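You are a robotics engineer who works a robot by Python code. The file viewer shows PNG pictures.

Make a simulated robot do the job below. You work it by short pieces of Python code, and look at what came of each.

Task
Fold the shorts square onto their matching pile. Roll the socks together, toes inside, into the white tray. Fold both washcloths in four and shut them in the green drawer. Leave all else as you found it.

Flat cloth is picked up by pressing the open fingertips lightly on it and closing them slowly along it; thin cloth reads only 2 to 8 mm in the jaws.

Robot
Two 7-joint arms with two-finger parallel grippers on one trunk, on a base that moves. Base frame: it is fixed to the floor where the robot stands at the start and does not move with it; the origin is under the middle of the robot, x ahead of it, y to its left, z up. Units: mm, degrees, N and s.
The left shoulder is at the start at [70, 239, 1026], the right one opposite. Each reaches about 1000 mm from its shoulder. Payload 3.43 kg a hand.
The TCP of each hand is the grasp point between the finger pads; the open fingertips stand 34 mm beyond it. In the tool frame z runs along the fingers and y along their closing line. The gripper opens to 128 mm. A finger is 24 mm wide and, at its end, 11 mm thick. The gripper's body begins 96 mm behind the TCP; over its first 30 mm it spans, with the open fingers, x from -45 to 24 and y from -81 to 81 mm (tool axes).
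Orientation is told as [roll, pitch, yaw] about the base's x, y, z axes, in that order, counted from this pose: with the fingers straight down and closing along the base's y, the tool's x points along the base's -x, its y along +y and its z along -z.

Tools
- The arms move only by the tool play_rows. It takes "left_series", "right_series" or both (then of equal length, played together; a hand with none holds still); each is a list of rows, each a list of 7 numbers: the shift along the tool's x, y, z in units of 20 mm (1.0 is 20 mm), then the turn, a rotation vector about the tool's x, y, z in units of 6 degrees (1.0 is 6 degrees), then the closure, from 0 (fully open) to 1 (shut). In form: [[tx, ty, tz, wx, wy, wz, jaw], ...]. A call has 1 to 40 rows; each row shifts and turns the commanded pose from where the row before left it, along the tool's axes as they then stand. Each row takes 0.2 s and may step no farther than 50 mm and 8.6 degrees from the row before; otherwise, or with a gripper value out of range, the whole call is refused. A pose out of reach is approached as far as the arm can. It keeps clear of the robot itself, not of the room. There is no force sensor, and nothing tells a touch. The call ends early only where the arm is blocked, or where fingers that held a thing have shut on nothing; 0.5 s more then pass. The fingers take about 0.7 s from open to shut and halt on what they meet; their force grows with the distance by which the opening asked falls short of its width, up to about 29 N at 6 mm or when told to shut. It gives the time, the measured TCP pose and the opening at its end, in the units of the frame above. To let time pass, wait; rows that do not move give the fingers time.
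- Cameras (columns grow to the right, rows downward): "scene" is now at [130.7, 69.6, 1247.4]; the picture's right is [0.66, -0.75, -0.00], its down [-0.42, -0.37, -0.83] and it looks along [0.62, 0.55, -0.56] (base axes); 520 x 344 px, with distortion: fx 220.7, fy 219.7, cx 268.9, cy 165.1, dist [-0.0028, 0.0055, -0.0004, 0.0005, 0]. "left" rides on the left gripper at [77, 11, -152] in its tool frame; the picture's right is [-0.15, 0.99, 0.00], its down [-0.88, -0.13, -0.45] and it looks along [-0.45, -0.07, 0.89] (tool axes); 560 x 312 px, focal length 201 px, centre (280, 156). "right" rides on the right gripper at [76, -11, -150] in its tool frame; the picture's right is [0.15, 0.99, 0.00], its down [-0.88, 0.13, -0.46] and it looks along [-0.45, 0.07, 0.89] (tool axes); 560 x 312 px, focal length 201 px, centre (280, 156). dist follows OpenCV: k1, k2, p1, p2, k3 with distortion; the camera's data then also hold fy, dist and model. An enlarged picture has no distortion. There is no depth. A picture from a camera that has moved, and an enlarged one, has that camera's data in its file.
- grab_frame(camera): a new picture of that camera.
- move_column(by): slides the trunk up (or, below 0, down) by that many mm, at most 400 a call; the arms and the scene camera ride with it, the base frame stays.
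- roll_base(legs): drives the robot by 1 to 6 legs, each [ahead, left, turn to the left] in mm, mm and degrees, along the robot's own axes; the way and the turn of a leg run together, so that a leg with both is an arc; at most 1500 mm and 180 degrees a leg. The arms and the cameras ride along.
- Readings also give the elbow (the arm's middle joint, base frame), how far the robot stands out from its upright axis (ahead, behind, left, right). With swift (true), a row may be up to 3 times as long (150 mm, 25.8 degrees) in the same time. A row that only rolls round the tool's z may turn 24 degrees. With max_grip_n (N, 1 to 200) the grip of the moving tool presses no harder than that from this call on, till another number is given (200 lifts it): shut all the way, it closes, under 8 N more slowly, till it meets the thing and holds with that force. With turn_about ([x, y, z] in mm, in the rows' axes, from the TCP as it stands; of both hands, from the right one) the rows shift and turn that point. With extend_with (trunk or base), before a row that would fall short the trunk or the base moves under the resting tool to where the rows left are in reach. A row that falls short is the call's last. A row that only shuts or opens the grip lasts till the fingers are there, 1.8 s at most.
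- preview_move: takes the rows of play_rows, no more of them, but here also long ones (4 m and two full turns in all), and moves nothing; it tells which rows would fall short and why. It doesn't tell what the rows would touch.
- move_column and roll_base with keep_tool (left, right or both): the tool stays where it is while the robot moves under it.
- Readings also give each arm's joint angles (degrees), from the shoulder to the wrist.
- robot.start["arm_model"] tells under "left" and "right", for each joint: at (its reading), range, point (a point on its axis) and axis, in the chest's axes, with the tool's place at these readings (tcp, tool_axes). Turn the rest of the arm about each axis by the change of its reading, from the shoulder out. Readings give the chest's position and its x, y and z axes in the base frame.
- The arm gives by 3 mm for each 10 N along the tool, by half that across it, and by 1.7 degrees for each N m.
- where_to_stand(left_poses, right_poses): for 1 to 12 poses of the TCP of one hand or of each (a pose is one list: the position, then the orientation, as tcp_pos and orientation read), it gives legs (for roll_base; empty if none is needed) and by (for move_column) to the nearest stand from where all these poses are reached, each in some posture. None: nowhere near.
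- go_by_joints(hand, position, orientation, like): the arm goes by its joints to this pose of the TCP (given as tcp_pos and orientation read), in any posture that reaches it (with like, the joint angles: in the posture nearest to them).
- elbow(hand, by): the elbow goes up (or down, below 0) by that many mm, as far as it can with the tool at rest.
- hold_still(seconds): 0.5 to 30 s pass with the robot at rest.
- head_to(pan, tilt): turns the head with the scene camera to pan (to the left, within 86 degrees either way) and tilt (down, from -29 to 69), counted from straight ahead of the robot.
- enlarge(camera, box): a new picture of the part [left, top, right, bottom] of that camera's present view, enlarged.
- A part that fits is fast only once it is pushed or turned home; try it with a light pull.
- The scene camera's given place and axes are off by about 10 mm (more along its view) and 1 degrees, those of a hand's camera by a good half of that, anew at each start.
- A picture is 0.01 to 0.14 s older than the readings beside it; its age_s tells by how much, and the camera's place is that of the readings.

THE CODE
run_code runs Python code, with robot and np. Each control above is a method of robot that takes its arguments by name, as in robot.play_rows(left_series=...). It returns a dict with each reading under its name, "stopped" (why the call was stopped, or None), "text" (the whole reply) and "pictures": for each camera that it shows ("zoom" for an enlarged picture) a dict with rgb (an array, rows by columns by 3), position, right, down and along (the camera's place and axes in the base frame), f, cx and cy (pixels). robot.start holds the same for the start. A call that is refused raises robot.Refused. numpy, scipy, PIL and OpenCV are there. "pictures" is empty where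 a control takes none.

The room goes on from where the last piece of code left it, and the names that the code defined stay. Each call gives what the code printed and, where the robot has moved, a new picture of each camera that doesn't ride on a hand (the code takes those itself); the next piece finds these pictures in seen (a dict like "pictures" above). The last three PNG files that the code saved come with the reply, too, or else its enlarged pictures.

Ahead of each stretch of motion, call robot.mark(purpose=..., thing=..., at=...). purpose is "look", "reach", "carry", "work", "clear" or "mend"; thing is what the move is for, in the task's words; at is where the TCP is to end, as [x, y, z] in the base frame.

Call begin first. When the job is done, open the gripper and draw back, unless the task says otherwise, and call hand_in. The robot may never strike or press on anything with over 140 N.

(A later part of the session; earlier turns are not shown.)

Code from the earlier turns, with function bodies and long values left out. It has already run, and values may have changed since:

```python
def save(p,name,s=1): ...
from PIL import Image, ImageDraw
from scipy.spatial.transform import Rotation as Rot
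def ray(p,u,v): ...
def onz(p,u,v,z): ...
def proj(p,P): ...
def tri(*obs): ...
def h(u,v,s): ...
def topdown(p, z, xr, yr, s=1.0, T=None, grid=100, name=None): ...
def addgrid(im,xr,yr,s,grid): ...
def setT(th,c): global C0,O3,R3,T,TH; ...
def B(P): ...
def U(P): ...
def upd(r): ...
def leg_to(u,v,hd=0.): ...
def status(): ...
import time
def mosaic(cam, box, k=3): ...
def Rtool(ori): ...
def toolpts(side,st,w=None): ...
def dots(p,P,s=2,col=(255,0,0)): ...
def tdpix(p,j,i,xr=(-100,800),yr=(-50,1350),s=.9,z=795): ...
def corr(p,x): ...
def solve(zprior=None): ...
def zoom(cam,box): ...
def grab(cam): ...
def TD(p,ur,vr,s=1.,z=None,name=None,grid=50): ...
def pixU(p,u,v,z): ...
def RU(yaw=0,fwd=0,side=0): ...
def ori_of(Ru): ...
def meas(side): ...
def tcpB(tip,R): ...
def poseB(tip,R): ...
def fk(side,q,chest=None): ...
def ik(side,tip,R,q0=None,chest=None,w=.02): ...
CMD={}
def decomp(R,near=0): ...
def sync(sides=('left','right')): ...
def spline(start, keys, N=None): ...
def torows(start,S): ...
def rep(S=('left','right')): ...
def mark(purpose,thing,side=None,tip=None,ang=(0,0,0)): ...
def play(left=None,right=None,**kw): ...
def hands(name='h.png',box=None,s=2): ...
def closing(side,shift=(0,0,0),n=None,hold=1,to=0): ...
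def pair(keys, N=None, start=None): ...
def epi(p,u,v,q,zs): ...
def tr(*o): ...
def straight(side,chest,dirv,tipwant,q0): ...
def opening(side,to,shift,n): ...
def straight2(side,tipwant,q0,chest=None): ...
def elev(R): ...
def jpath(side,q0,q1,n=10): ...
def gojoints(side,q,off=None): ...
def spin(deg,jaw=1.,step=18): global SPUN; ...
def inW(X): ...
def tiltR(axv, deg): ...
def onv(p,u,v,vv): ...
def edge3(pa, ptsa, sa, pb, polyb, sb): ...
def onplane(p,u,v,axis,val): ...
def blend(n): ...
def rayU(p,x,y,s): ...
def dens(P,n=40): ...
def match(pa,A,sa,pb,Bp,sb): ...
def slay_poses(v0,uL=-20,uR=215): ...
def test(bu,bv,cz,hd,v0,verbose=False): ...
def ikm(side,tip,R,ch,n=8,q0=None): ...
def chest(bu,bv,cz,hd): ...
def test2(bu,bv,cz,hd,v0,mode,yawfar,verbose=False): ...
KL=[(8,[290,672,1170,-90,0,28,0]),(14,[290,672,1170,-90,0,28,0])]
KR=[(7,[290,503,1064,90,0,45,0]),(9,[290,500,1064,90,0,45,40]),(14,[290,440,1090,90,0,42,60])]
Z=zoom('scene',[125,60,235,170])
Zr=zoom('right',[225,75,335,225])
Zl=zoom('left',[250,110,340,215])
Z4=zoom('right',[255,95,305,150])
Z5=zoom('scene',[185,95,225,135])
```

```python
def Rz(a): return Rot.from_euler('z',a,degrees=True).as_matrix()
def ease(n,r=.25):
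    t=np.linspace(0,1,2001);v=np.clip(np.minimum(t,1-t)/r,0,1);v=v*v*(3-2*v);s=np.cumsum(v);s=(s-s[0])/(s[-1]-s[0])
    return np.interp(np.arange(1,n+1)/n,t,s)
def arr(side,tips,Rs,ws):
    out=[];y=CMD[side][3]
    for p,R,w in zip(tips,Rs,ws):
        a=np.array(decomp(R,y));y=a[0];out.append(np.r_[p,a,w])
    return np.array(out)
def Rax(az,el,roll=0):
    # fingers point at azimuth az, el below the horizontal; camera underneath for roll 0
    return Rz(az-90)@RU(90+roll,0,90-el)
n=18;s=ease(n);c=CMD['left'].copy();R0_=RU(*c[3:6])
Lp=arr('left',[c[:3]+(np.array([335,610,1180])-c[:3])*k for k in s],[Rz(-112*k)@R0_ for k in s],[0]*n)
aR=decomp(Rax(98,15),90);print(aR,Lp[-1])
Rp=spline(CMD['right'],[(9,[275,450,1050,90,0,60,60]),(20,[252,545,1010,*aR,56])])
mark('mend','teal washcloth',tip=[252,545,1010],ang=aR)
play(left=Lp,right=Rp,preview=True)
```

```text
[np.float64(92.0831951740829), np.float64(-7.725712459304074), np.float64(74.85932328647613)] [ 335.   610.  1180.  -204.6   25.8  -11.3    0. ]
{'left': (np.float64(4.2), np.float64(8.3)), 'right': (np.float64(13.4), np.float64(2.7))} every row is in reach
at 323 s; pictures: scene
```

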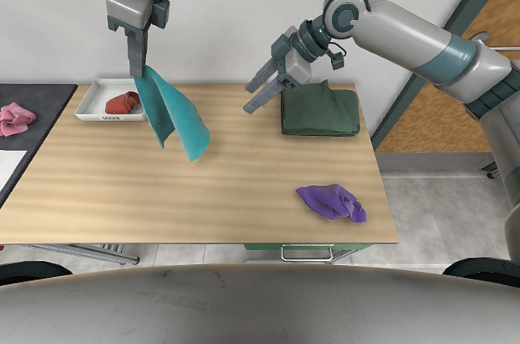

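```python
play(left=Lp,right=Rp)
time.sleep(1)
Z=zoom('scene',[120,70,260,200]); save(Z,'z.png',2)
Zr=zoom('right',[190,40,370,220]); save(Zr,'zr.png',2)
Zl=grab('left'); save(Zl,'zl.png',2)
```

```text
left t 327.6 tip [ 335.5  609.9 1180. ] err [ 0.5 -0.1  0. ] ang [-204.4   25.7  -11. ] w 4.1 q [ 115.   54. -103.  127.   84.  -70. -127.]
right t 327.6 tip [ 252.   545.  1009.6] err [ 0.  -0.  -0.4] ang [91.8 -7.8 74.6] w 56.3 q [ 43.  25. -61. 103. 103. -44. -54.]
at 330 s; pictures: scene, z.png, zr.png, zl.png
```

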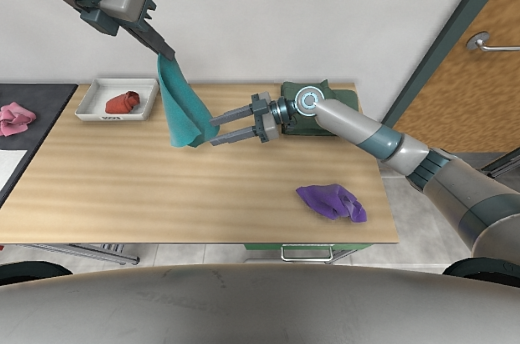

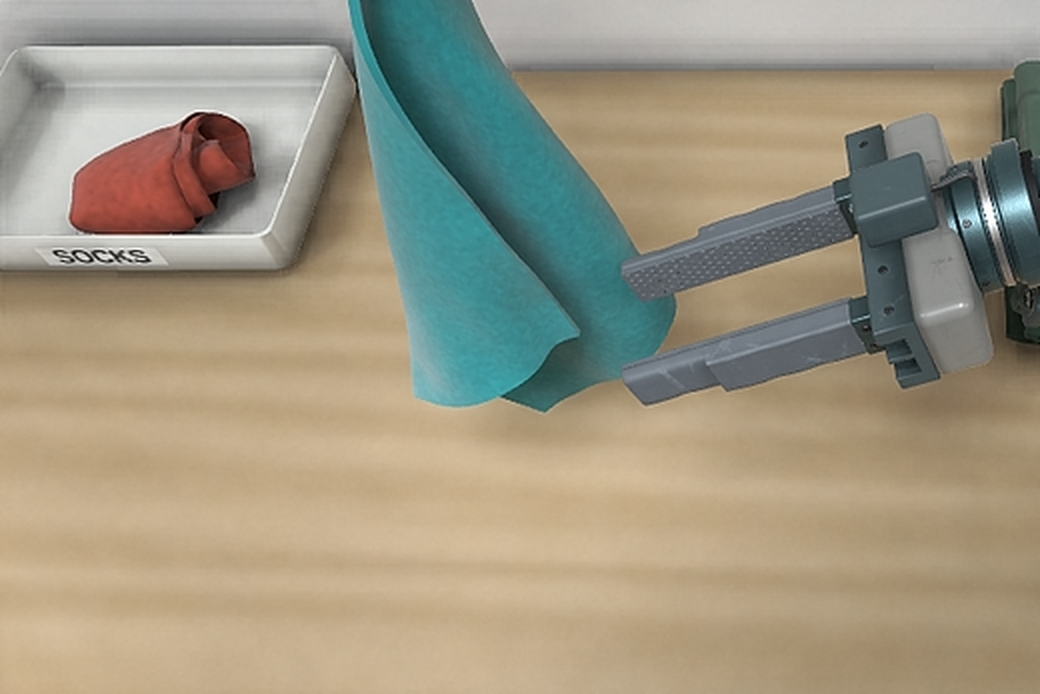

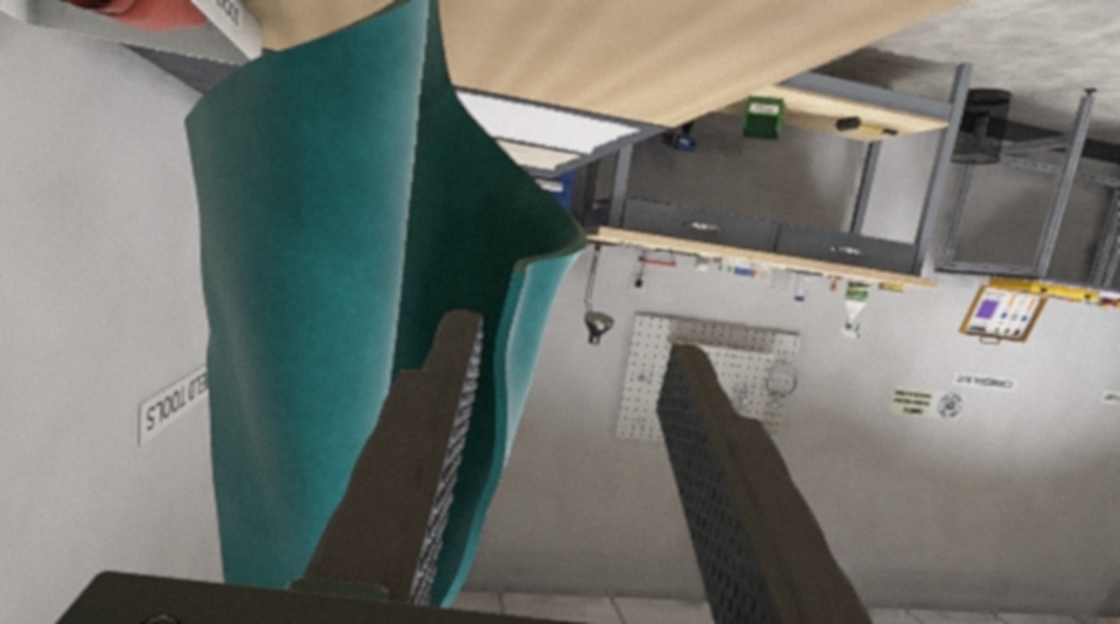

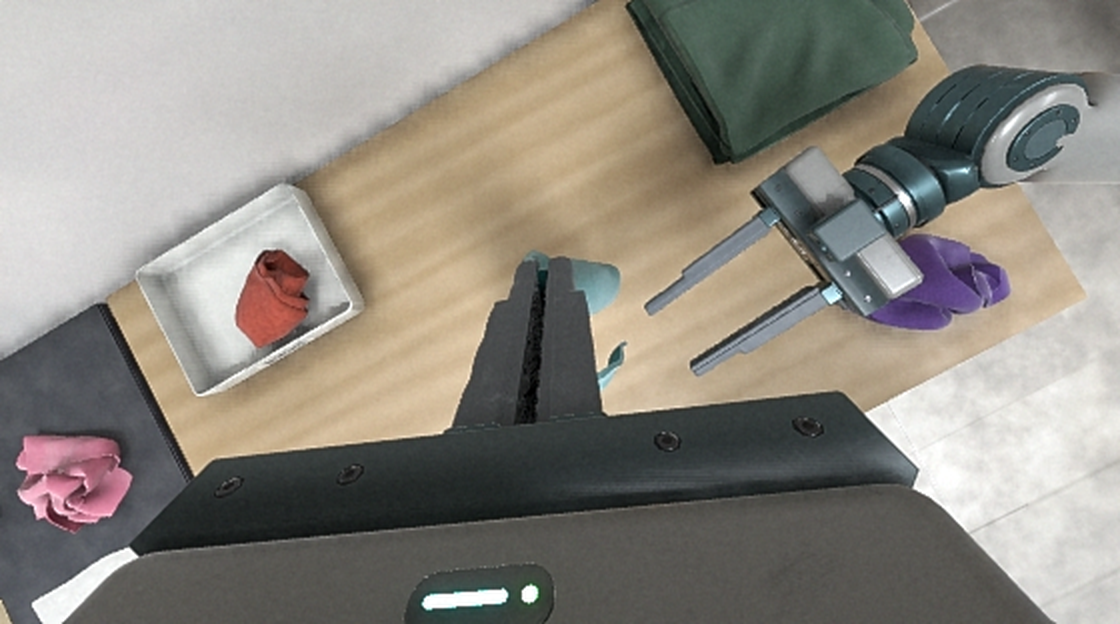

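```python
print('corner',tr((Z,579,335,2),(Zr,518,268,2)), tr((Z,579,335,2),(Zl,623,345,2)))
E=match(Z,[(579,335),(555,345),(540,368),(515,392),(470,405)],2,Zr,[(518,268),(530,260),(560,255),(582,243),(584,236)],2)
print('top')
E2=match(Z,[(579,335),(545,290),(505,240),(465,190),(420,135),(385,80)],2,Zr,[(518,268),(510,310),(502,370),(500,440),(490,500),(470,560),(447,605)],2)
```

```text
corner (array([269. , 580.6, 985.1]), [0.3, 0.3]) (array([267.6, 582.3, 986.2]), [2.3, 2.3])
(579, 335) [269. 580. 985.] 0.4
(555, 345) [264. 593. 983.] 0.0
(540, 368) [252. 600. 979.] 0.1
(515, 392) [241. 613. 973.] 0.1
(470, 405) [235. 638. 969.] 0.0
top
(579, 335) [269. 580. 986.] 0.1
(545, 290) [ 269.  587. 1023.] 0.2
(505, 240) [ 266.  594. 1063.] 0.1
(465, 190) [ 268.  603. 1093.] 0.1
(420, 135) [ 273.  614. 1121.] 0.0
(385, 80) [ 279.  623. 1140.] 9.6
at 330 s; pictures: none, as the robot has not moved
```

```python
aR=decomp(Rax(113,10),90);print(aR)
mark('reach','teal washcloth',tip=[255,608,995],ang=aR)
play(right=[(3,[267,574,1001,*decomp(Rax(106,12),90),50]),(7,[255,608,995,*aR,42]),(11,[255,609,995,*aR,0]),(13,[255,609,995,*aR,0])])
Z=zoom('scene',[140,100,240,175]); save(Z,'z.png',2)
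Zr=zoom('right',[210,70,350,210]); save(Zr,'zr.png',2)
```

```text
[np.float64(94.21560704179801), np.float64(-22.6310169773607), np.float64(79.15608641904505)]
right t 333.2 tip [255.5 608.5 994.3] err [ 0.5 -0.5 -0.7] ang [ 94.1 -22.7  78.9] w 3.2 q [ 44.  10. -58.  80. 116. -62. -76.]
at 334 s; pictures: scene, z.png, zr.png
```

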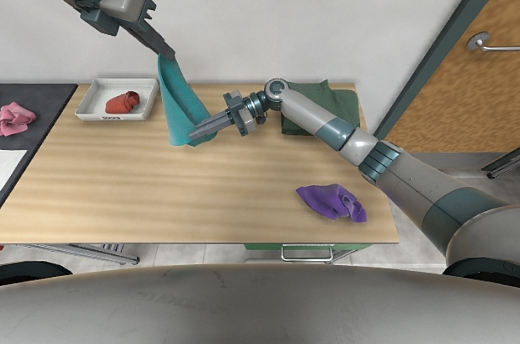

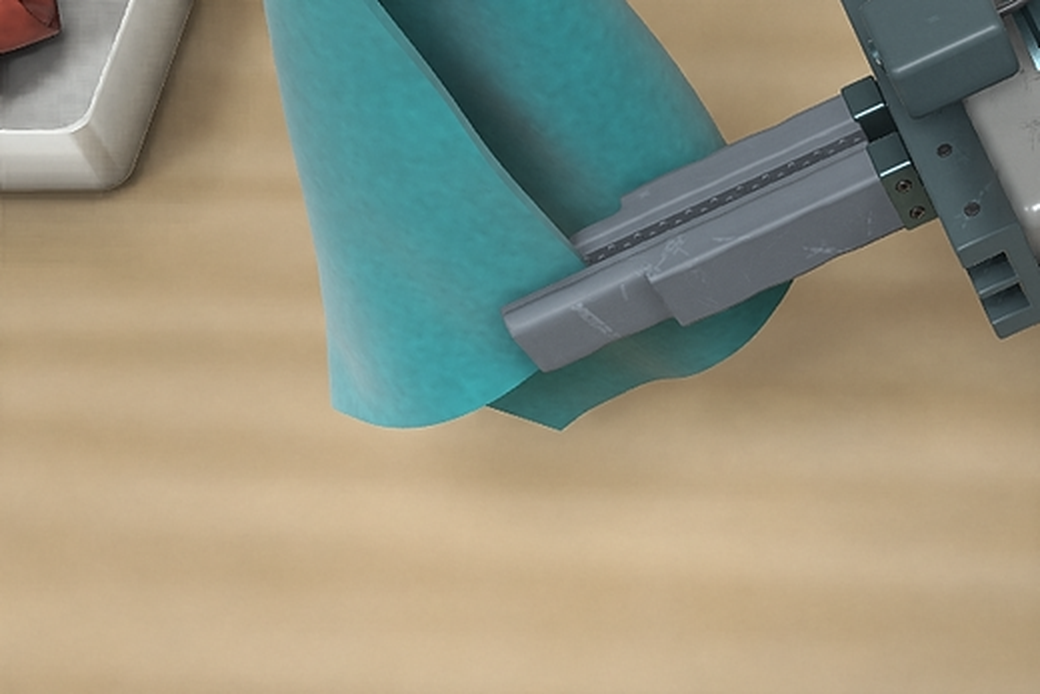

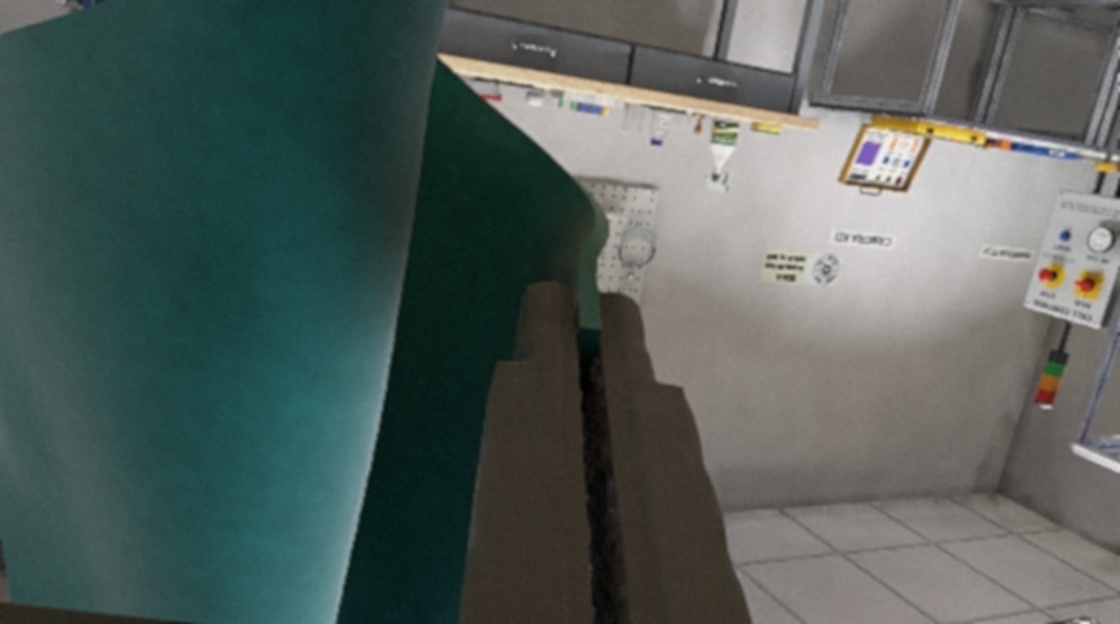

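```python
def lerp(a,b,k): return np.array(a,float)+(np.array(b,float)-np.array(a,float))*k
n=28;s=ease(n,.2)
l0=CMD['left'][:3].copy();r0=CMD['right'][:3].copy();d=r0-l0
az0=np.degrees(np.arctan2(d[1],d[0]));az0=az0-360 if az0>0 else az0;el0=np.degrees(np.arcsin(-d[2]/np.linalg.norm(d)));L0_=np.linalg.norm(d);print(az0,el0,L0_)
tl=[];trr=[];RL=[];RR=[]
for k in s:
    l=lerp(l0,[208,521,1072],k*k*.5+k*.5);k2=1-(1-k)**1.6
    az=az0+(-25-az0)*k2;el=el0*(1-k)**1.1;Ln=L0_+(226-L0_)*k
    r=l+Ln*np.array([np.cos(np.radians(el))*np.cos(np.radians(az)),np.cos(np.radians(el))*np.sin(np.radians(az)),-np.sin(np.radians(el))])
    tl.append(l);trr.append(r)
    RL.append(Rz(-112+177*k)@RU(-90,0,28*(1-k)));RR.append(Rax(113+42*k*k,10+80*k))
Lp=arr('left',tl,RL,[0]*n);Rp=arr('right',trr,RR,[0]*n)
print(np.round(Lp[::3]));print(np.round(Rp[::3]));print(Lp[-1],Rp[-1])
play(left=Lp,right=Rp,preview=True);
```

```text
-179.2838400545296 66.61314830051829 201.5589243868899
[[ 335.  610. 1180. -204.   26.  -11.    0.]
 [ 331.  607. 1177. -193.   26.   -6.    0.]
 [ 321.  600. 1168. -168.   22.    5.    0.]
 [ 308.  591. 1157. -144.   15.   11.    0.]
 [ 293.  580. 1144. -120.    8.   13.    0.]
 [ 275.  568. 1129.  -97.    2.   11.    0.]
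 [ 256.  555. 1113.  -74.   -2.    7.    0.]
 [ 234.  539. 1094.  -50.   -3.    3.    0.]
 [ 213.  525. 1076.  -30.   -1.    0.    0.]
 [ 208.  521. 1072.  -25.   -0.   -0.    0.]]
[[ 255.  608.  995.   94.  -23.   79.    0.]
 [ 240.  583.  997.   96.  -22.   74.    0.]
 [ 232.  513. 1003.  101.  -22.   63.    0.]
 [ 261.  446. 1013.  107.  -22.   51.    0.]
 [ 313.  406. 1025.  114.  -21.   39.    0.]
 [ 367.  395. 1038.  123.  -19.   27.    0.]
 [ 405.  406. 1052.  133.  -15.   16.    0.]
 [ 421.  423. 1064.  143.   -9.    7.    0.]
 [ 417.  428. 1071.  153.   -2.    1.    0.]
 [ 413.  425. 1072.  155.   -0.   -0.    0.]]
[ 208.  521. 1072.  -25.   -0.   -0.    0.] [ 412.8  425.5 1072.   155.    -0.    -0.     0. ]
{'left': (np.float64(11.4), np.float64(8.0)), 'right': (np.float64(24.4), np.float64(4.8))} every row is in reach
at 334 s; pictures: scene
```

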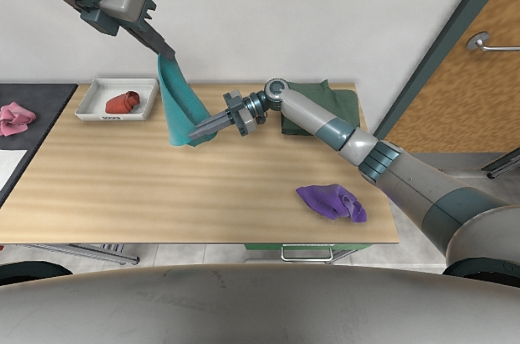

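```python
tl=[];trr=[]
for k in s:
    l=lerp(l0,[208,521,1072],k);l[2]=1180-108*k**2;k2=1-(1-k)**1.5
    az=az0+(-25-az0)*k2;el=el0*(1-k)**1.4;Ln=L0_+(226-L0_)*k
    r=l+Ln*np.array([np.cos(np.radians(el))*np.cos(np.radians(az)),np.cos(np.radians(el))*np.sin(np.radians(az)),-np.sin(np.radians(el))])
    tl.append(l);trr.append(r)
RR=[Rax(113+42*k*k,10+80*(1-(1-k)**1.25)) for k in s]
Lp=arr('left',tl,RL,[0]*n);Rp=arr('right',trr,RR,[0]*n)
print(np.round(Rp[::4]))
mark('work','teal washcloth',tip=Rp[-1][:3],ang=Rp[-1][3:6])
play(left=Lp,right=Rp,preview=True)
play(left=Lp,right=Rp)
time.sleep(.5)
Z=zoom('scene',[150,70,310,200]); save(Z,'z.png',2)
hands('h.png')
```

```text
[[ 254.  608.  995.   94.  -23.   79.    0.]
 [ 222.  558. 1007.   98.  -22.   69.    0.]
 [ 223.  452. 1032.  106.  -21.   50.    0.]
 [ 287.  383. 1056.  116.  -19.   33.    0.]
 [ 361.  375. 1076.  128.  -14.   18.    0.]
 [ 406.  404. 1084.  140.   -8.    6.    0.]
 [ 415.  426. 1076.  153.   -1.    0.    0.]]
{'left': (np.float64(10.8), np.float64(8.0)), 'right': (np.float64(28.1), np.float64(4.3))} every row is in reach
left t 340.1 tip [ 208.5  520.4 1072.6] err [ 0.5 -0.6  0.6] ang [-25.2   0.    0.1] w 4.1 q [ 115.   31. -116.  128.  100.  -68.   65.]
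right t 340.1 tip [ 413.4  425.4 1071.6] err [ 0.6 -0.1 -0.4] ang [154.9   0.   -0.1] w 2.9 q [ 88.   8. -81.  76.  85. -98. -87.]
at 341 s; pictures: scene, z.png, h.png
```

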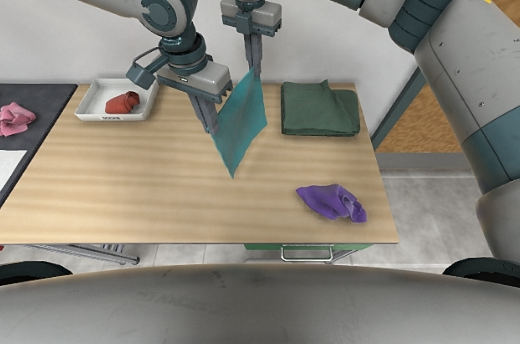

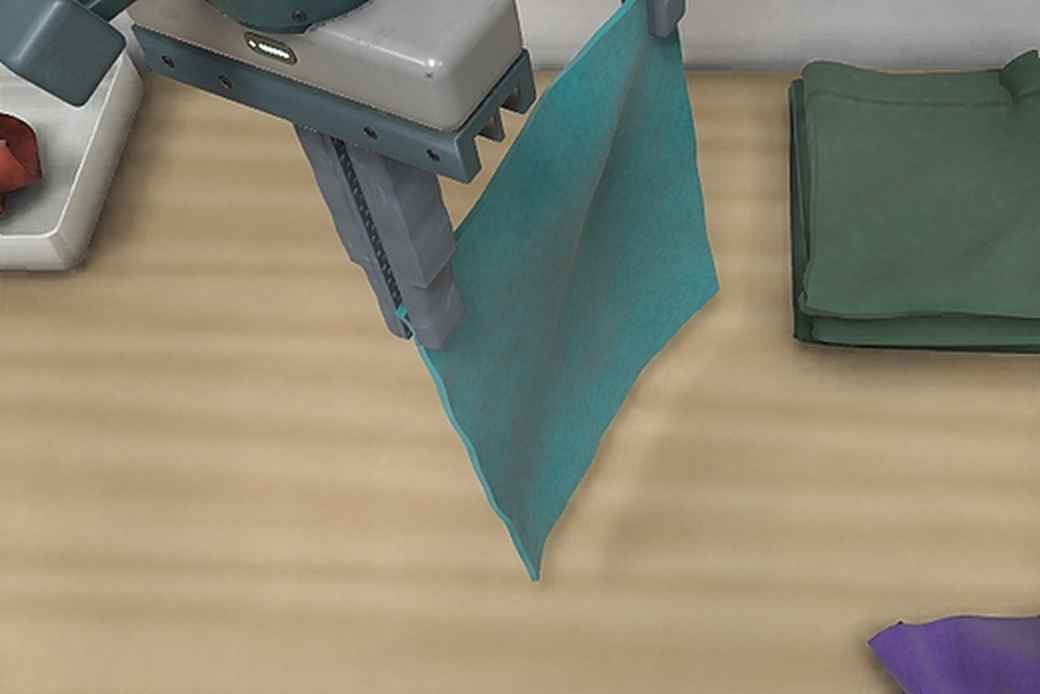

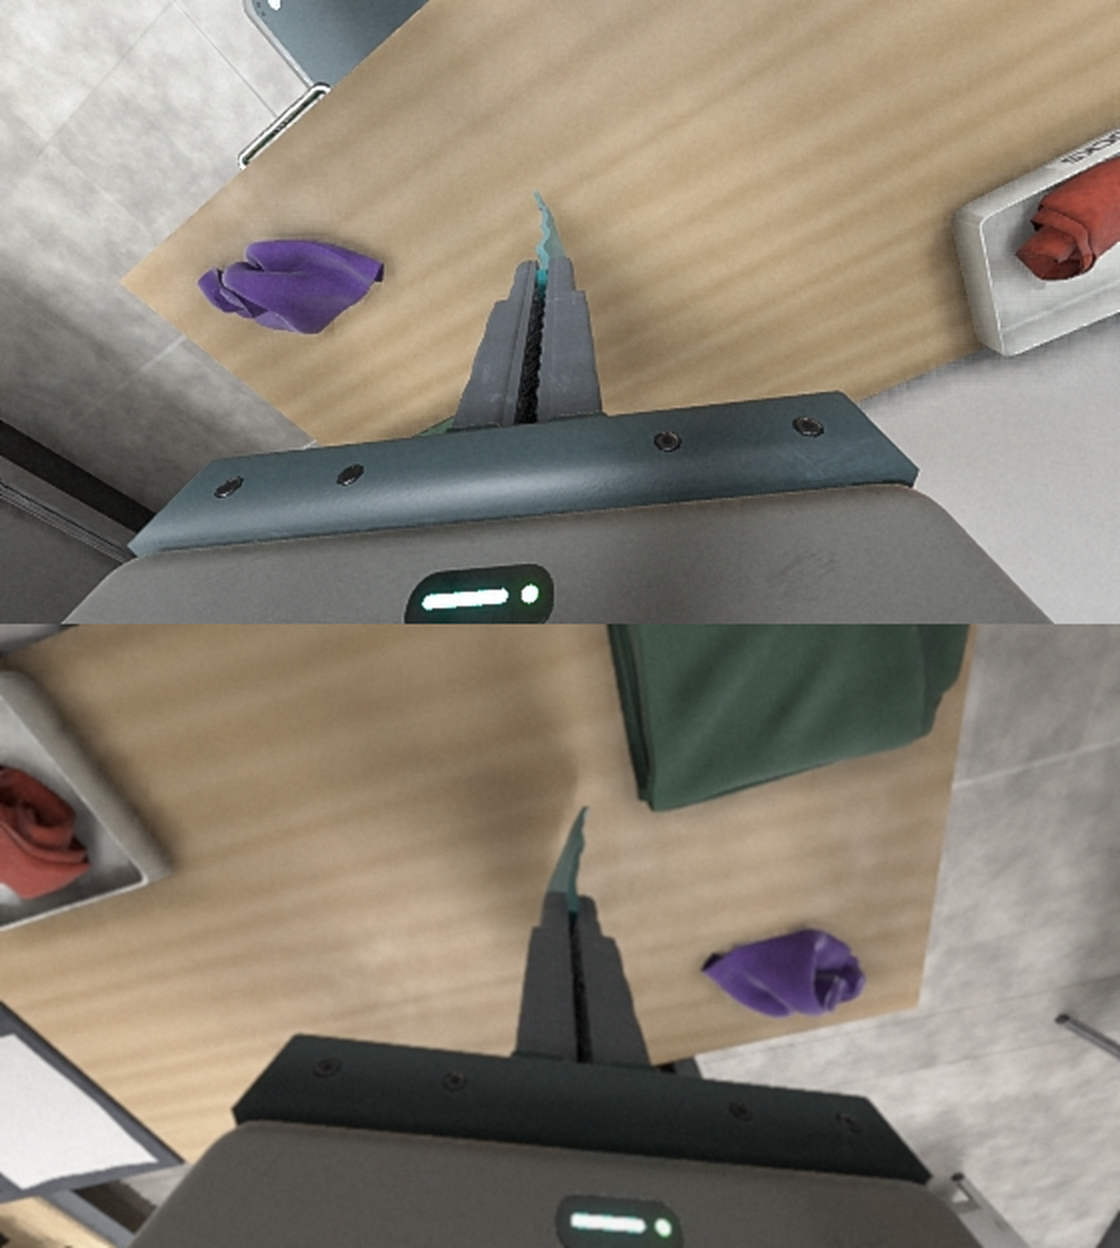

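```python
Hl=grab('left');Hr=grab('right')
print('BL',tr((Z,535,580,2),(Hl,537,192,2)))
print('BR',tr((Z,719,289,2),(Hr,586,806-624,2)))
Pl=zoom('left',[90,105,205,180]);save(Pl,'pl.png',2)
Pr=zoom('right',[340,140,445,210]);save(Pr,'pr.png',2)
Ps=zoom('scene',[290,175,375,232]);save(Ps,'ps.png',2)
Hh=zoom('left',[105,30,185,95]);Hs=zoom('scene',[270,238,345,268])
Zl=zoom('left',[245,85,300,160]);Zr=zoom('right',[260,80,315,160])
```

```text
BL (array([196.6, 506.2, 836.1]), [0.1, 0.1])
BR (array([422.1, 396. , 841.1]), [2.8, 2.8])
at 341 s; pictures: pl.png, pr.png, ps.png
```

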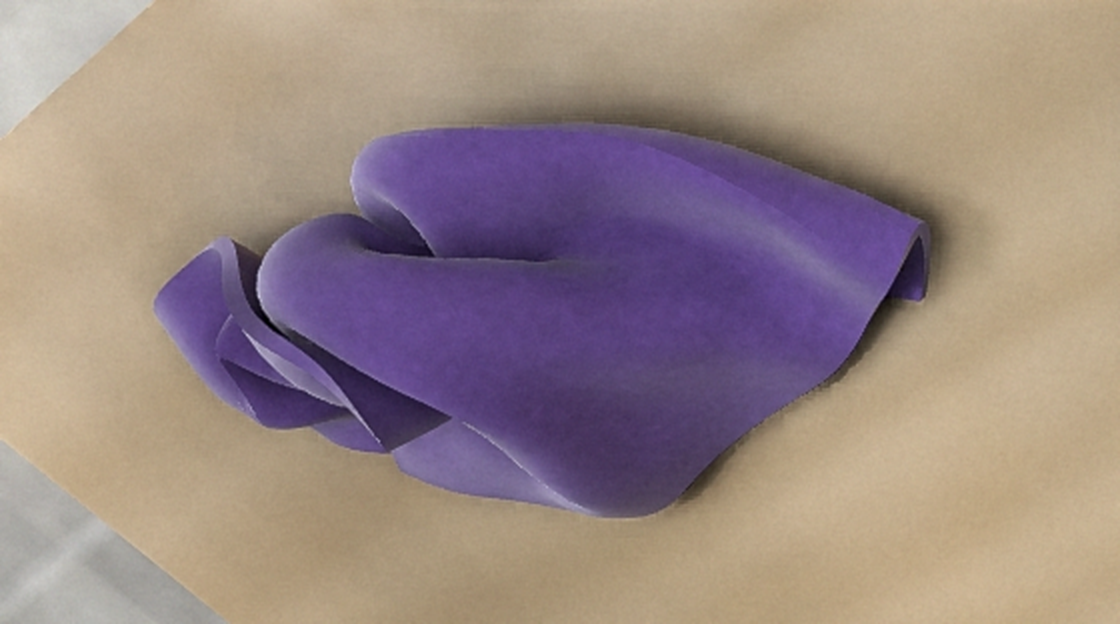

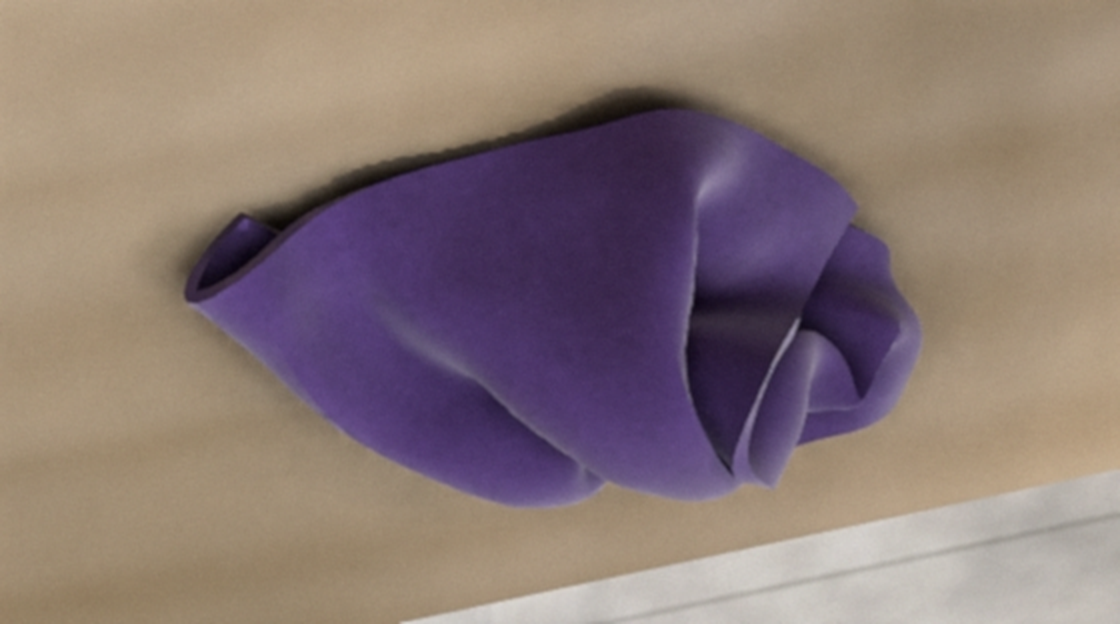

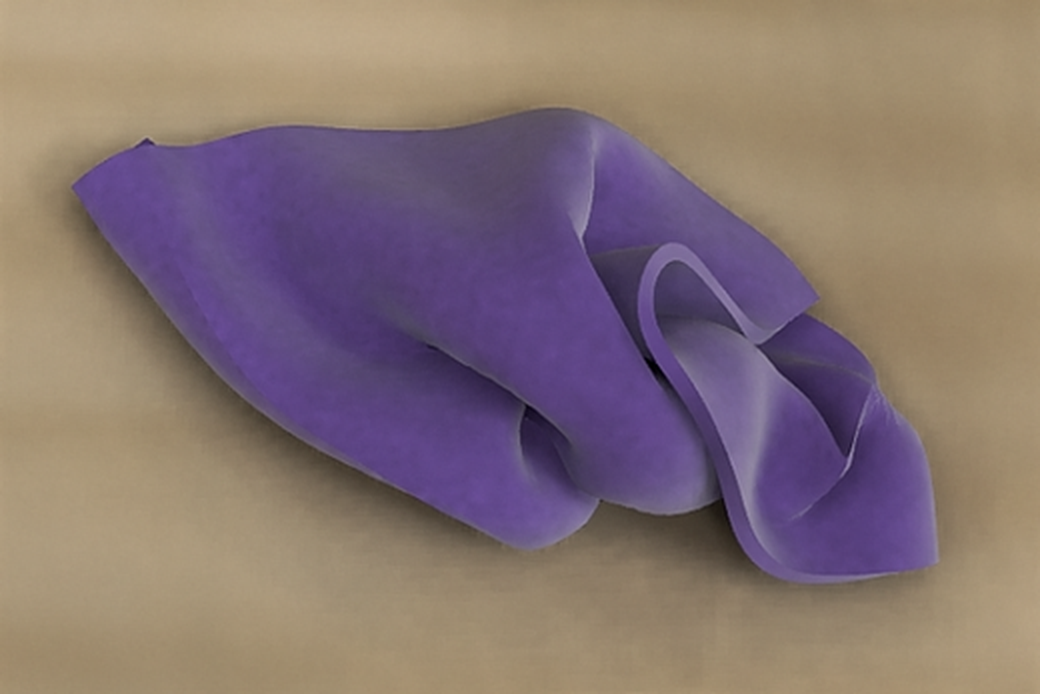

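```python
save(Hh,'hh.png',2);save(Hs,'hs.png',2)
Image.fromarray(np.vstack([Zl['rgb'],Zr['rgb']])).resize((1120,1248)).save('g.png')
```

```text
at 341 s; pictures: hh.png, hs.png, g.png
```

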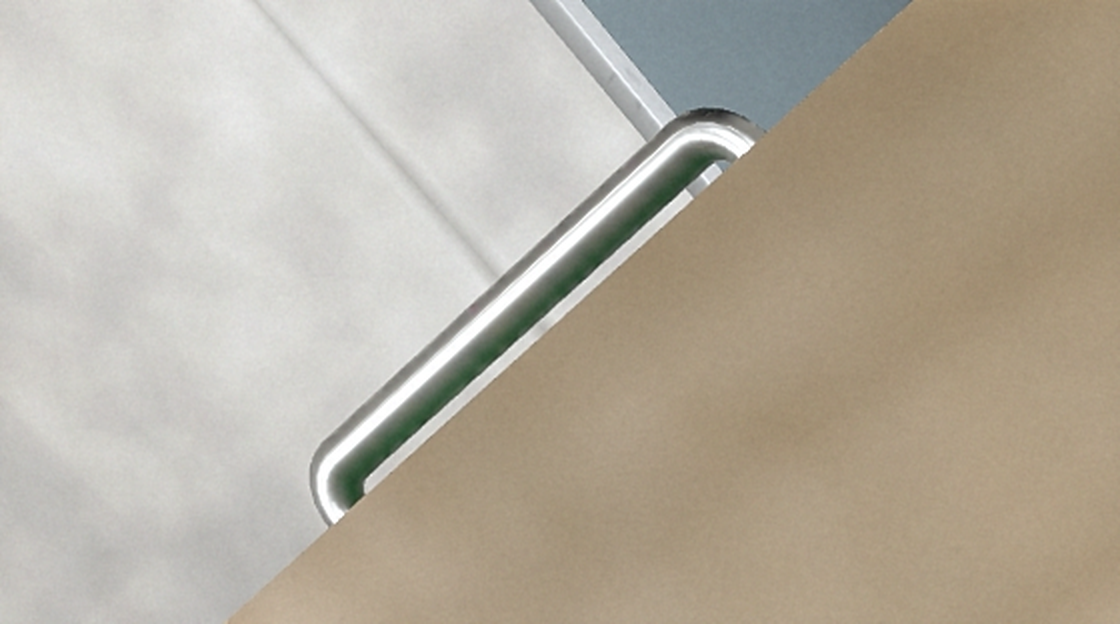

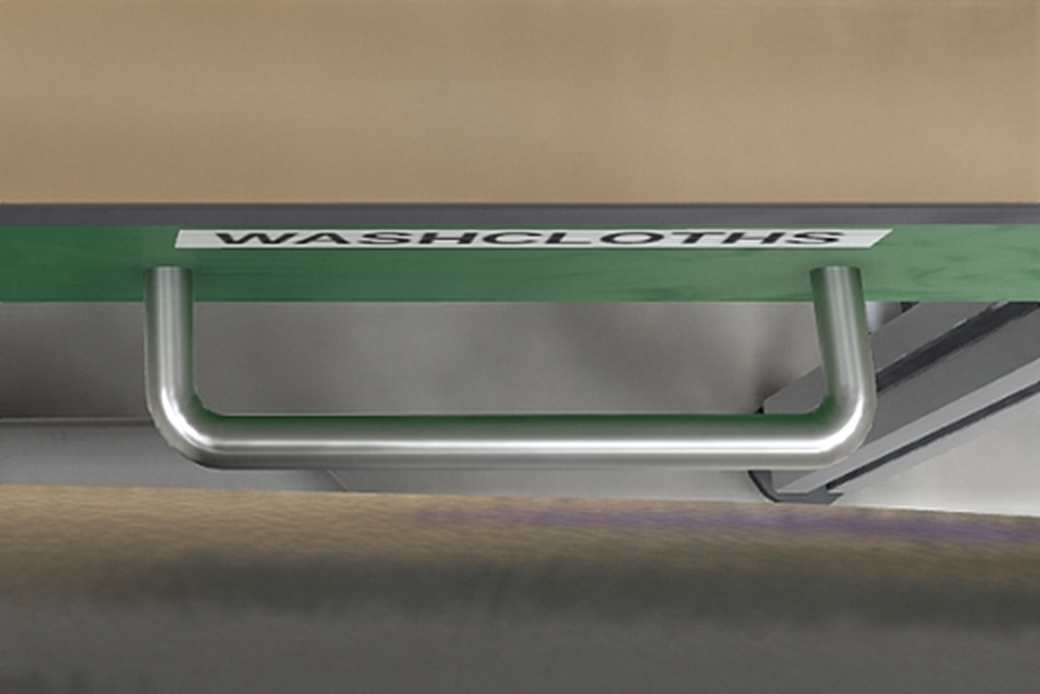

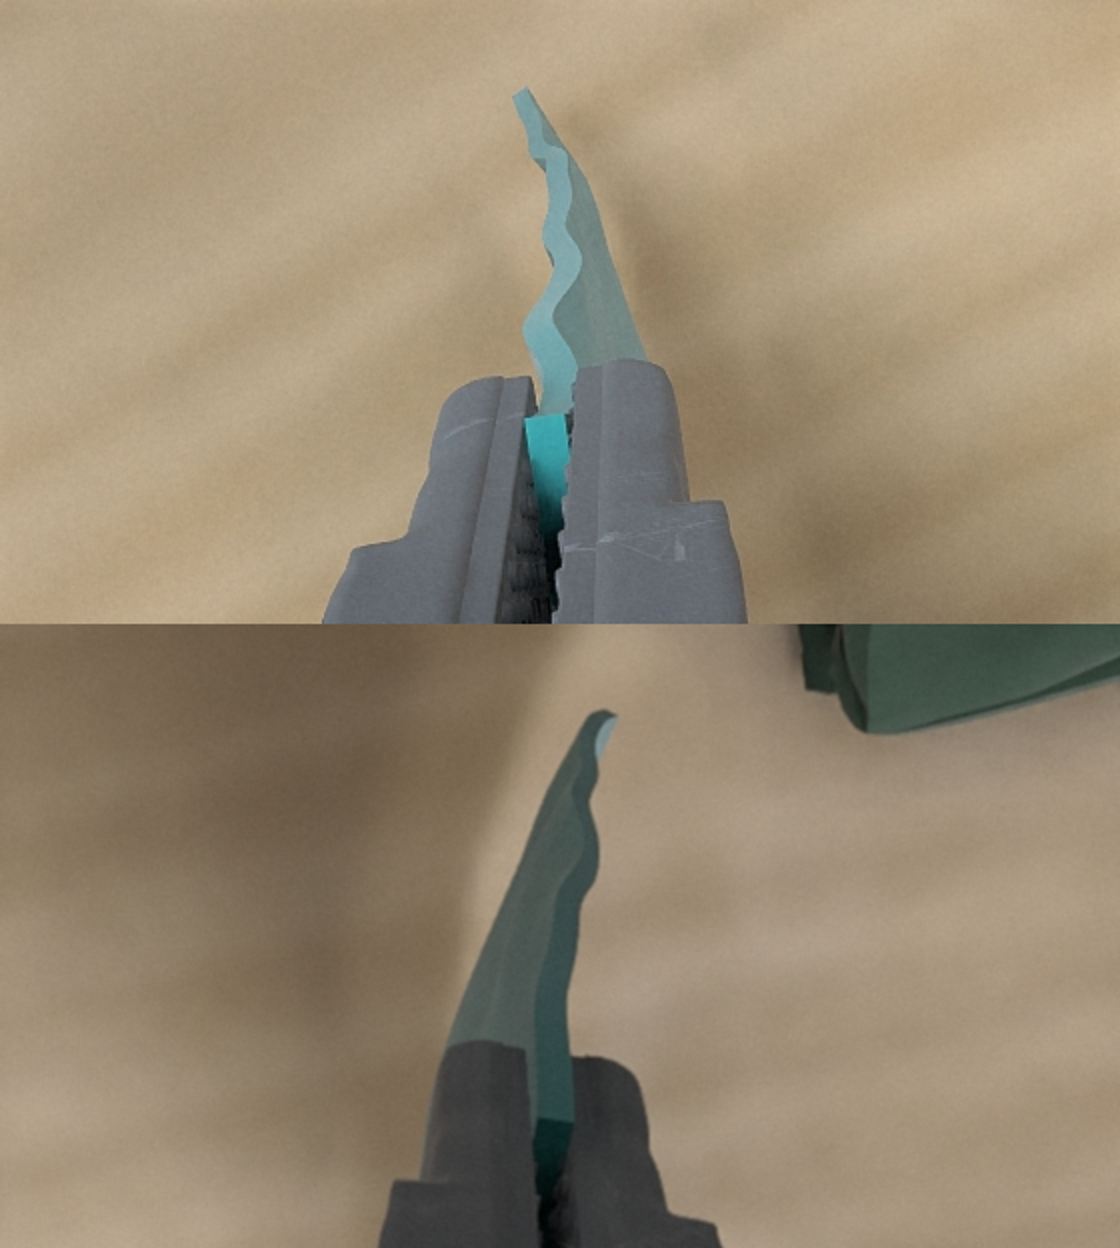

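```python
def intool(side,p,x,y,s=2):
    tip,R=meas(side);o,d=rayU(p,x,y,s);n=R[:,1];t=((tip-o)@n)/(d@n);return np.round(R.T@(o+t*d-tip),1)
print('L corner',intool('left',Zl,546,417),' R corner',intool('right',Zr,555,1120-624))
print('handle L',tr((Hs,183,428,2),(Hh,712,130,2)),'R',tr((Hs,840,428,2),(Hh,338,478,2)))
print('P1',tr((Ps,820,298,2),(Pl,398,468,2),(Pr,857,208,2)))
print('P2',tr((Ps,938,562,2),(Pl,155,303,2)))
print('P3',tr((Ps,148,139,2),(Pl,923,300,2),(Pr,243,213,2)))
print('loop top',tr((Ps,672,248,2),(Pl,388,450,2),(Pr,798,320,2)))
print('leftfold',tr((Ps,73,187,2),(Pl,922,220,2),(Pr,188,298,2)))
```

```text
L corner [ 11.6  -0.  -15.8]  R corner [  8.2  -0.  -18.8]
handle L (array([-32.7, 341.8, 710. ]), [0.4, 0.4]) R (array([-33.4, 187.3, 703.1]), [1.3, 1.3])
P1 (array([134.9, 102.4, 804.6]), [1.7, 0.6, 2.2])
P2 (array([ 61. ,  88.2, 807.8]), [2.9, 2.9])
P3 (array([184.1, 278.7, 801.7]), [1.5, 0.7, 2.1])
loop top (array([133.1, 149.3, 846.6]), [3.8, 3.1, 3.1])
leftfold (array([165.6, 301.3, 810.9]), [1.1, 0.1, 1.2])
at 341 s; pictures: none, as the robot has not moved
```

```python
mark('carry','teal washcloth',tip=[205,790,1072],ang=(180,0,0))
upd(robot.roll_base(legs=[leg_to(-382,470,25)]));sync();status();print(CMD)
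time.sleep(.5)
Z=zoom('scene',[170,70,330,220]); save(Z,'z.png',2)
```

```text
t 343.0 base uv [-382.7  473.4] hd 25.0 chest z 1315.8 head [0.1, 59.9] out [760.0, 300.0, 520.0, 340.0]
left [ -19.8  778.7 1106.1] ori [ 0.1  0.  -0.4] w 4.1 q [ 115.1   31.4 -115.5  128.5  100.   -68.1   64.8] elbow [-186.8 1046.3 1465. ]
right [ 206.2  778.5 1105.1] ori [   0.1    0.  -180.4] w 2.9 q [ 87.6   8.2 -81.2  76.2  85.3 -97.6 -87. ] elbow [ 183.2  440.8 1303. ]
{'left': array([ -19.8,  778.8, 1072.1,   -0.4,    0. ,    0.1,    0. ]), 'right': array([ 206.2,  778.5, 1071.1,  179.6,   -0. ,   -0.1,    0. ])}
at 344 s; pictures: scene, z.png
```

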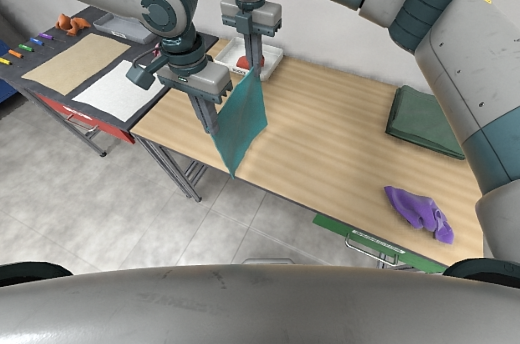

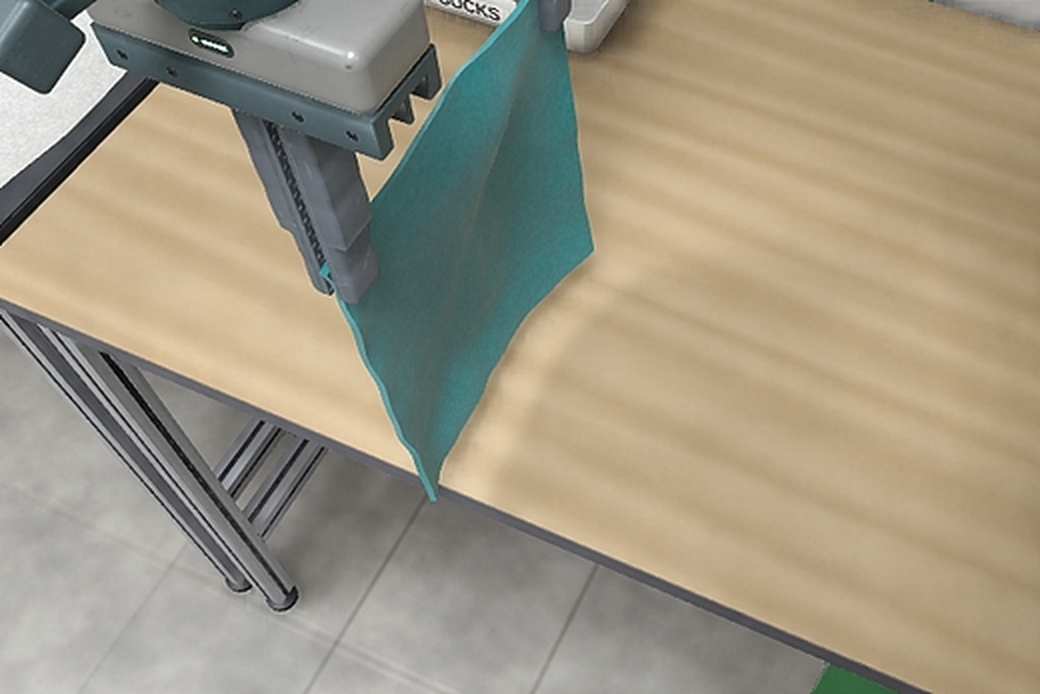

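```python
def two(keys,uL,uR,yL=0,yR=180):
    return [(t,[uL,v,z,yL,0,sd]) for t,v,z,sd in keys],[(t,[uR,v,z-1,yR,0,sd]) for t,v,z,sd in keys]
KL,KR=two([(4,787,1034,0),(8,838,980,-5),(14,888,910,0)],-30,198)
KL2,KR2=two([(4,787,1034,0),(8,838,980,-5),(14,888,910,0),(19,845,868,22),(26,778,813,48)],-30,198)
play(left=KL2,right=KR2,preview=True)
mark('work','teal washcloth',tip=[198,888,910],ang=(180,0,0))
play(left=KL,right=KR)
Z=zoom('scene',[170,90,290,195]); save(Z,'z.png',2)
Hl=grab('left');Hr=grab('right');hands('h.png')
```

```text
{'left': (np.float64(22.1), np.float64(5.3)), 'right': (np.float64(22.1), np.float64(5.3))} every row is in reach
left t 349.5 tip [-30.3 888.  910.1] err [-0.3 -0.   0.1] ang [-0.1  0.2 -0. ] w 4.1 q [  98.   43. -124.  121.   79.  -63.   54.]
right t 349.5 tip [197.8 888.6 909.3] err [-0.2  0.6  0.3] ang [179.8  -0.1   0. ] w 2.9 q [  77.  -12.  -86.   42.   76.  -84. -101.]
at 350 s; pictures: scene, z.png, h.png
```

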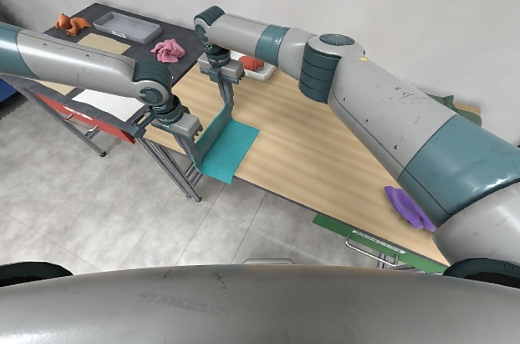

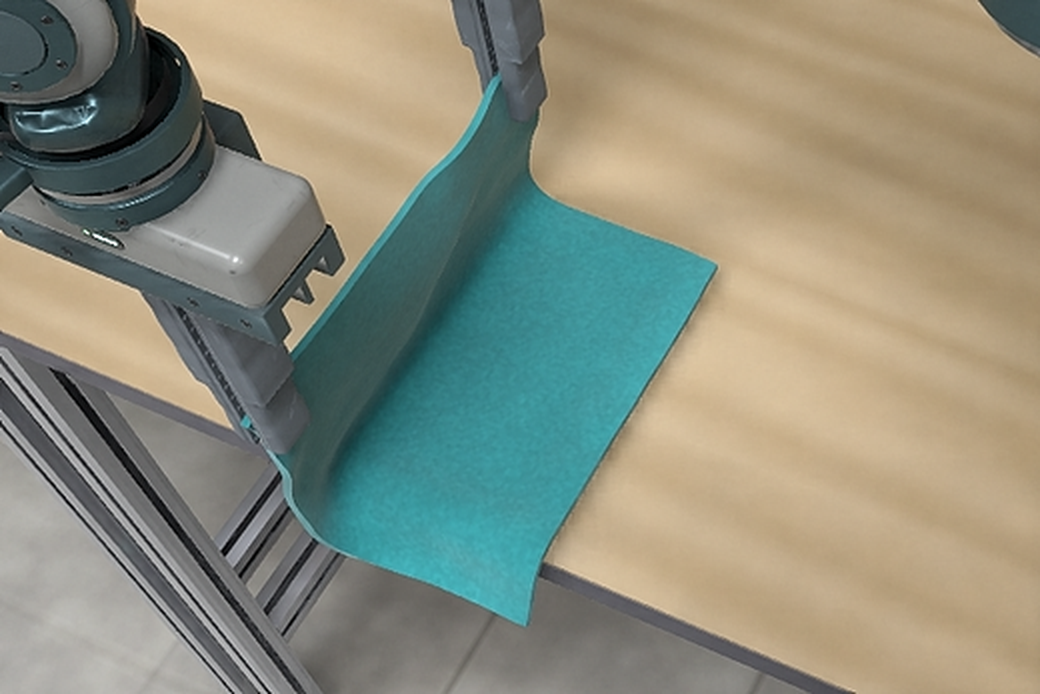

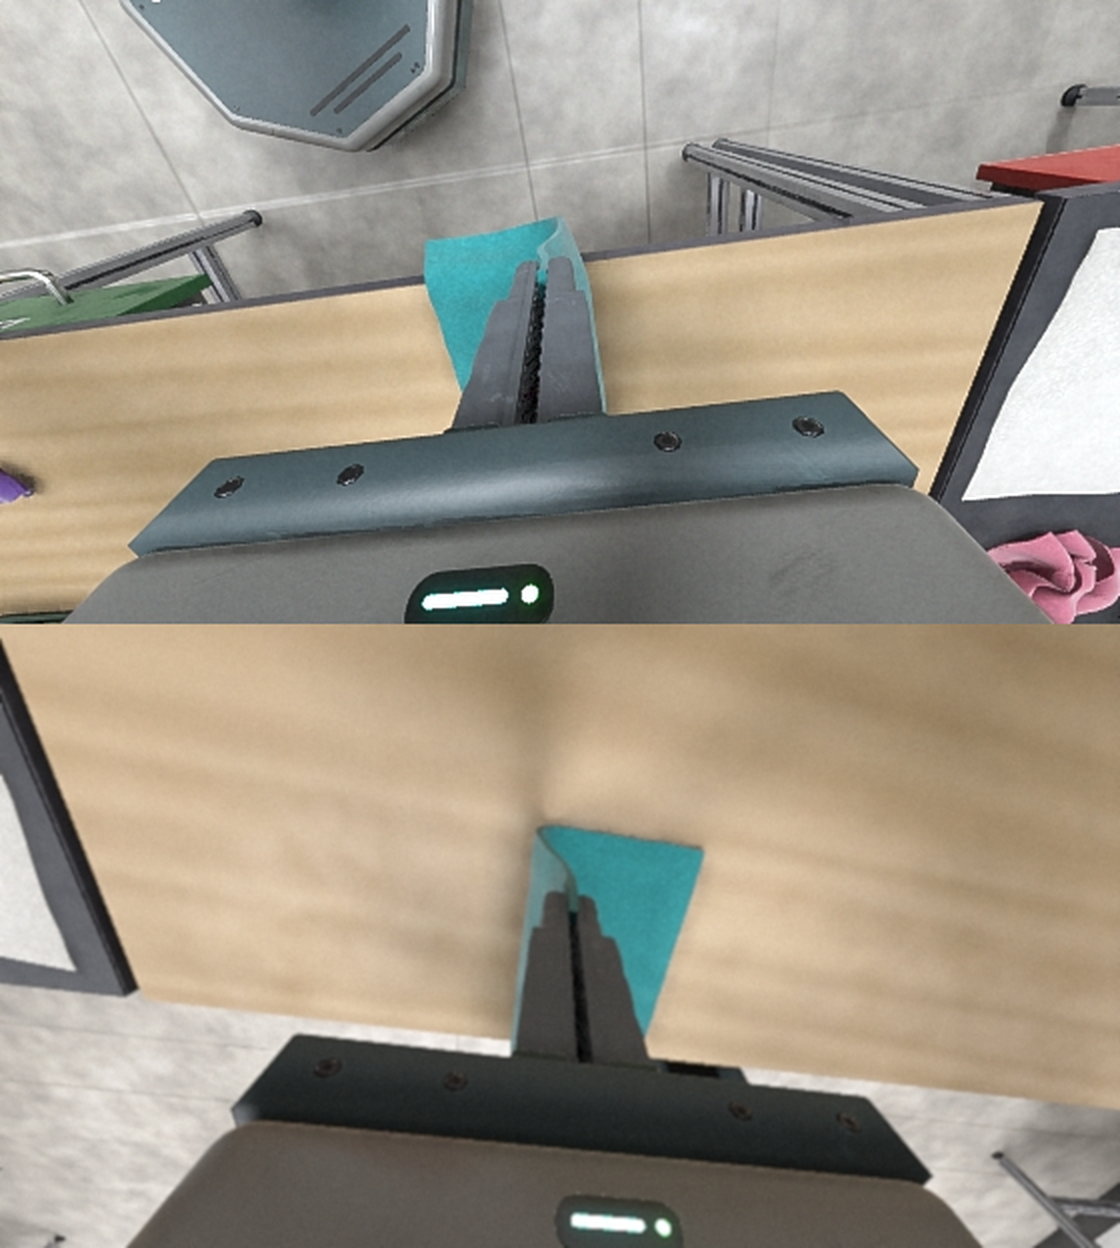

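```python
print('near',tr((Z,527,625,2),(Hl,426,240,2)))
print('far',tr((Z,717,266,2),(Hr,703,849-624,2)), onplane(Z,717/2,266/2,2,804), onplane(Hr,703/2,(849-624)/2,2,804))
print('edge x',onplane(Z,543/2,558/2,2,804), onplane(Z,541/2,562/2,2,800.5),onplane(Z,800/2,668/2,2,800.5),onplane(Hl,425/2,277/2,2,800.5))
print('far side',onplane(Z,580/2,212/2,2,804),onplane(Hr,570/2,(827-624)/2,2,804))
```

```text
near (array([-25.9, 779.3, 772.8]), [0.6, 0.6])
far (array([218. , 783.8, 798.3]), [1.2, 1.2]) [214.7 780.4 804. ] [218.2 786.5 804. ]
edge x [  1.4 779.1 804. ] [  0.3 780.2 800.5] [  2.4 630.8 800.5] [ -3.4 780.6 800.5]
far side [217.3 874.1 804. ] [219.3 889.2 804. ]
at 350 s; pictures: none, as the robot has not moved
```

```python
KL,KR=two([(4,868,876,14),(8,830,838,34),(13,796,817,47)],-22,208)
mark('work','teal washcloth',tip=[208,796,817],ang=(180,0,47))
play(left=KL,right=KR,preview=True)
play(left=KL,right=KR)
Z=zoom('scene',[180,105,280,195]); save(Z,'z.png',2)
Hl=zoom('left',[200,70,340,190]);Hr=zoom('right',[220,70,360,190])
Image.fromarray(np.vstack([Hl['rgb'],Hr['rgb']])).resize((1120,1248)).save('g.png')
```

```text
{'left': (np.float64(17.8), np.float64(5.5)), 'right': (np.float64(17.8), np.float64(5.5))} every row is in reach
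left t 353.4 tip [-22.6 796.6 817.2] err [-0.6  0.6  0.2] ang [ 0.1  0.1 46.9] w 4.1 q [  79.   -1. -133.  106.   67. -101.   95.]
right t 353.4 tip [207.6 796.9 816.5] err [-0.4  0.9  0.5] ang [179.9  -0.1  47. ] w 2.9 q [  53.   26.  -80.   85.   65.  -33. -101.]
at 353 s; pictures: scene, z.png, g.png
```

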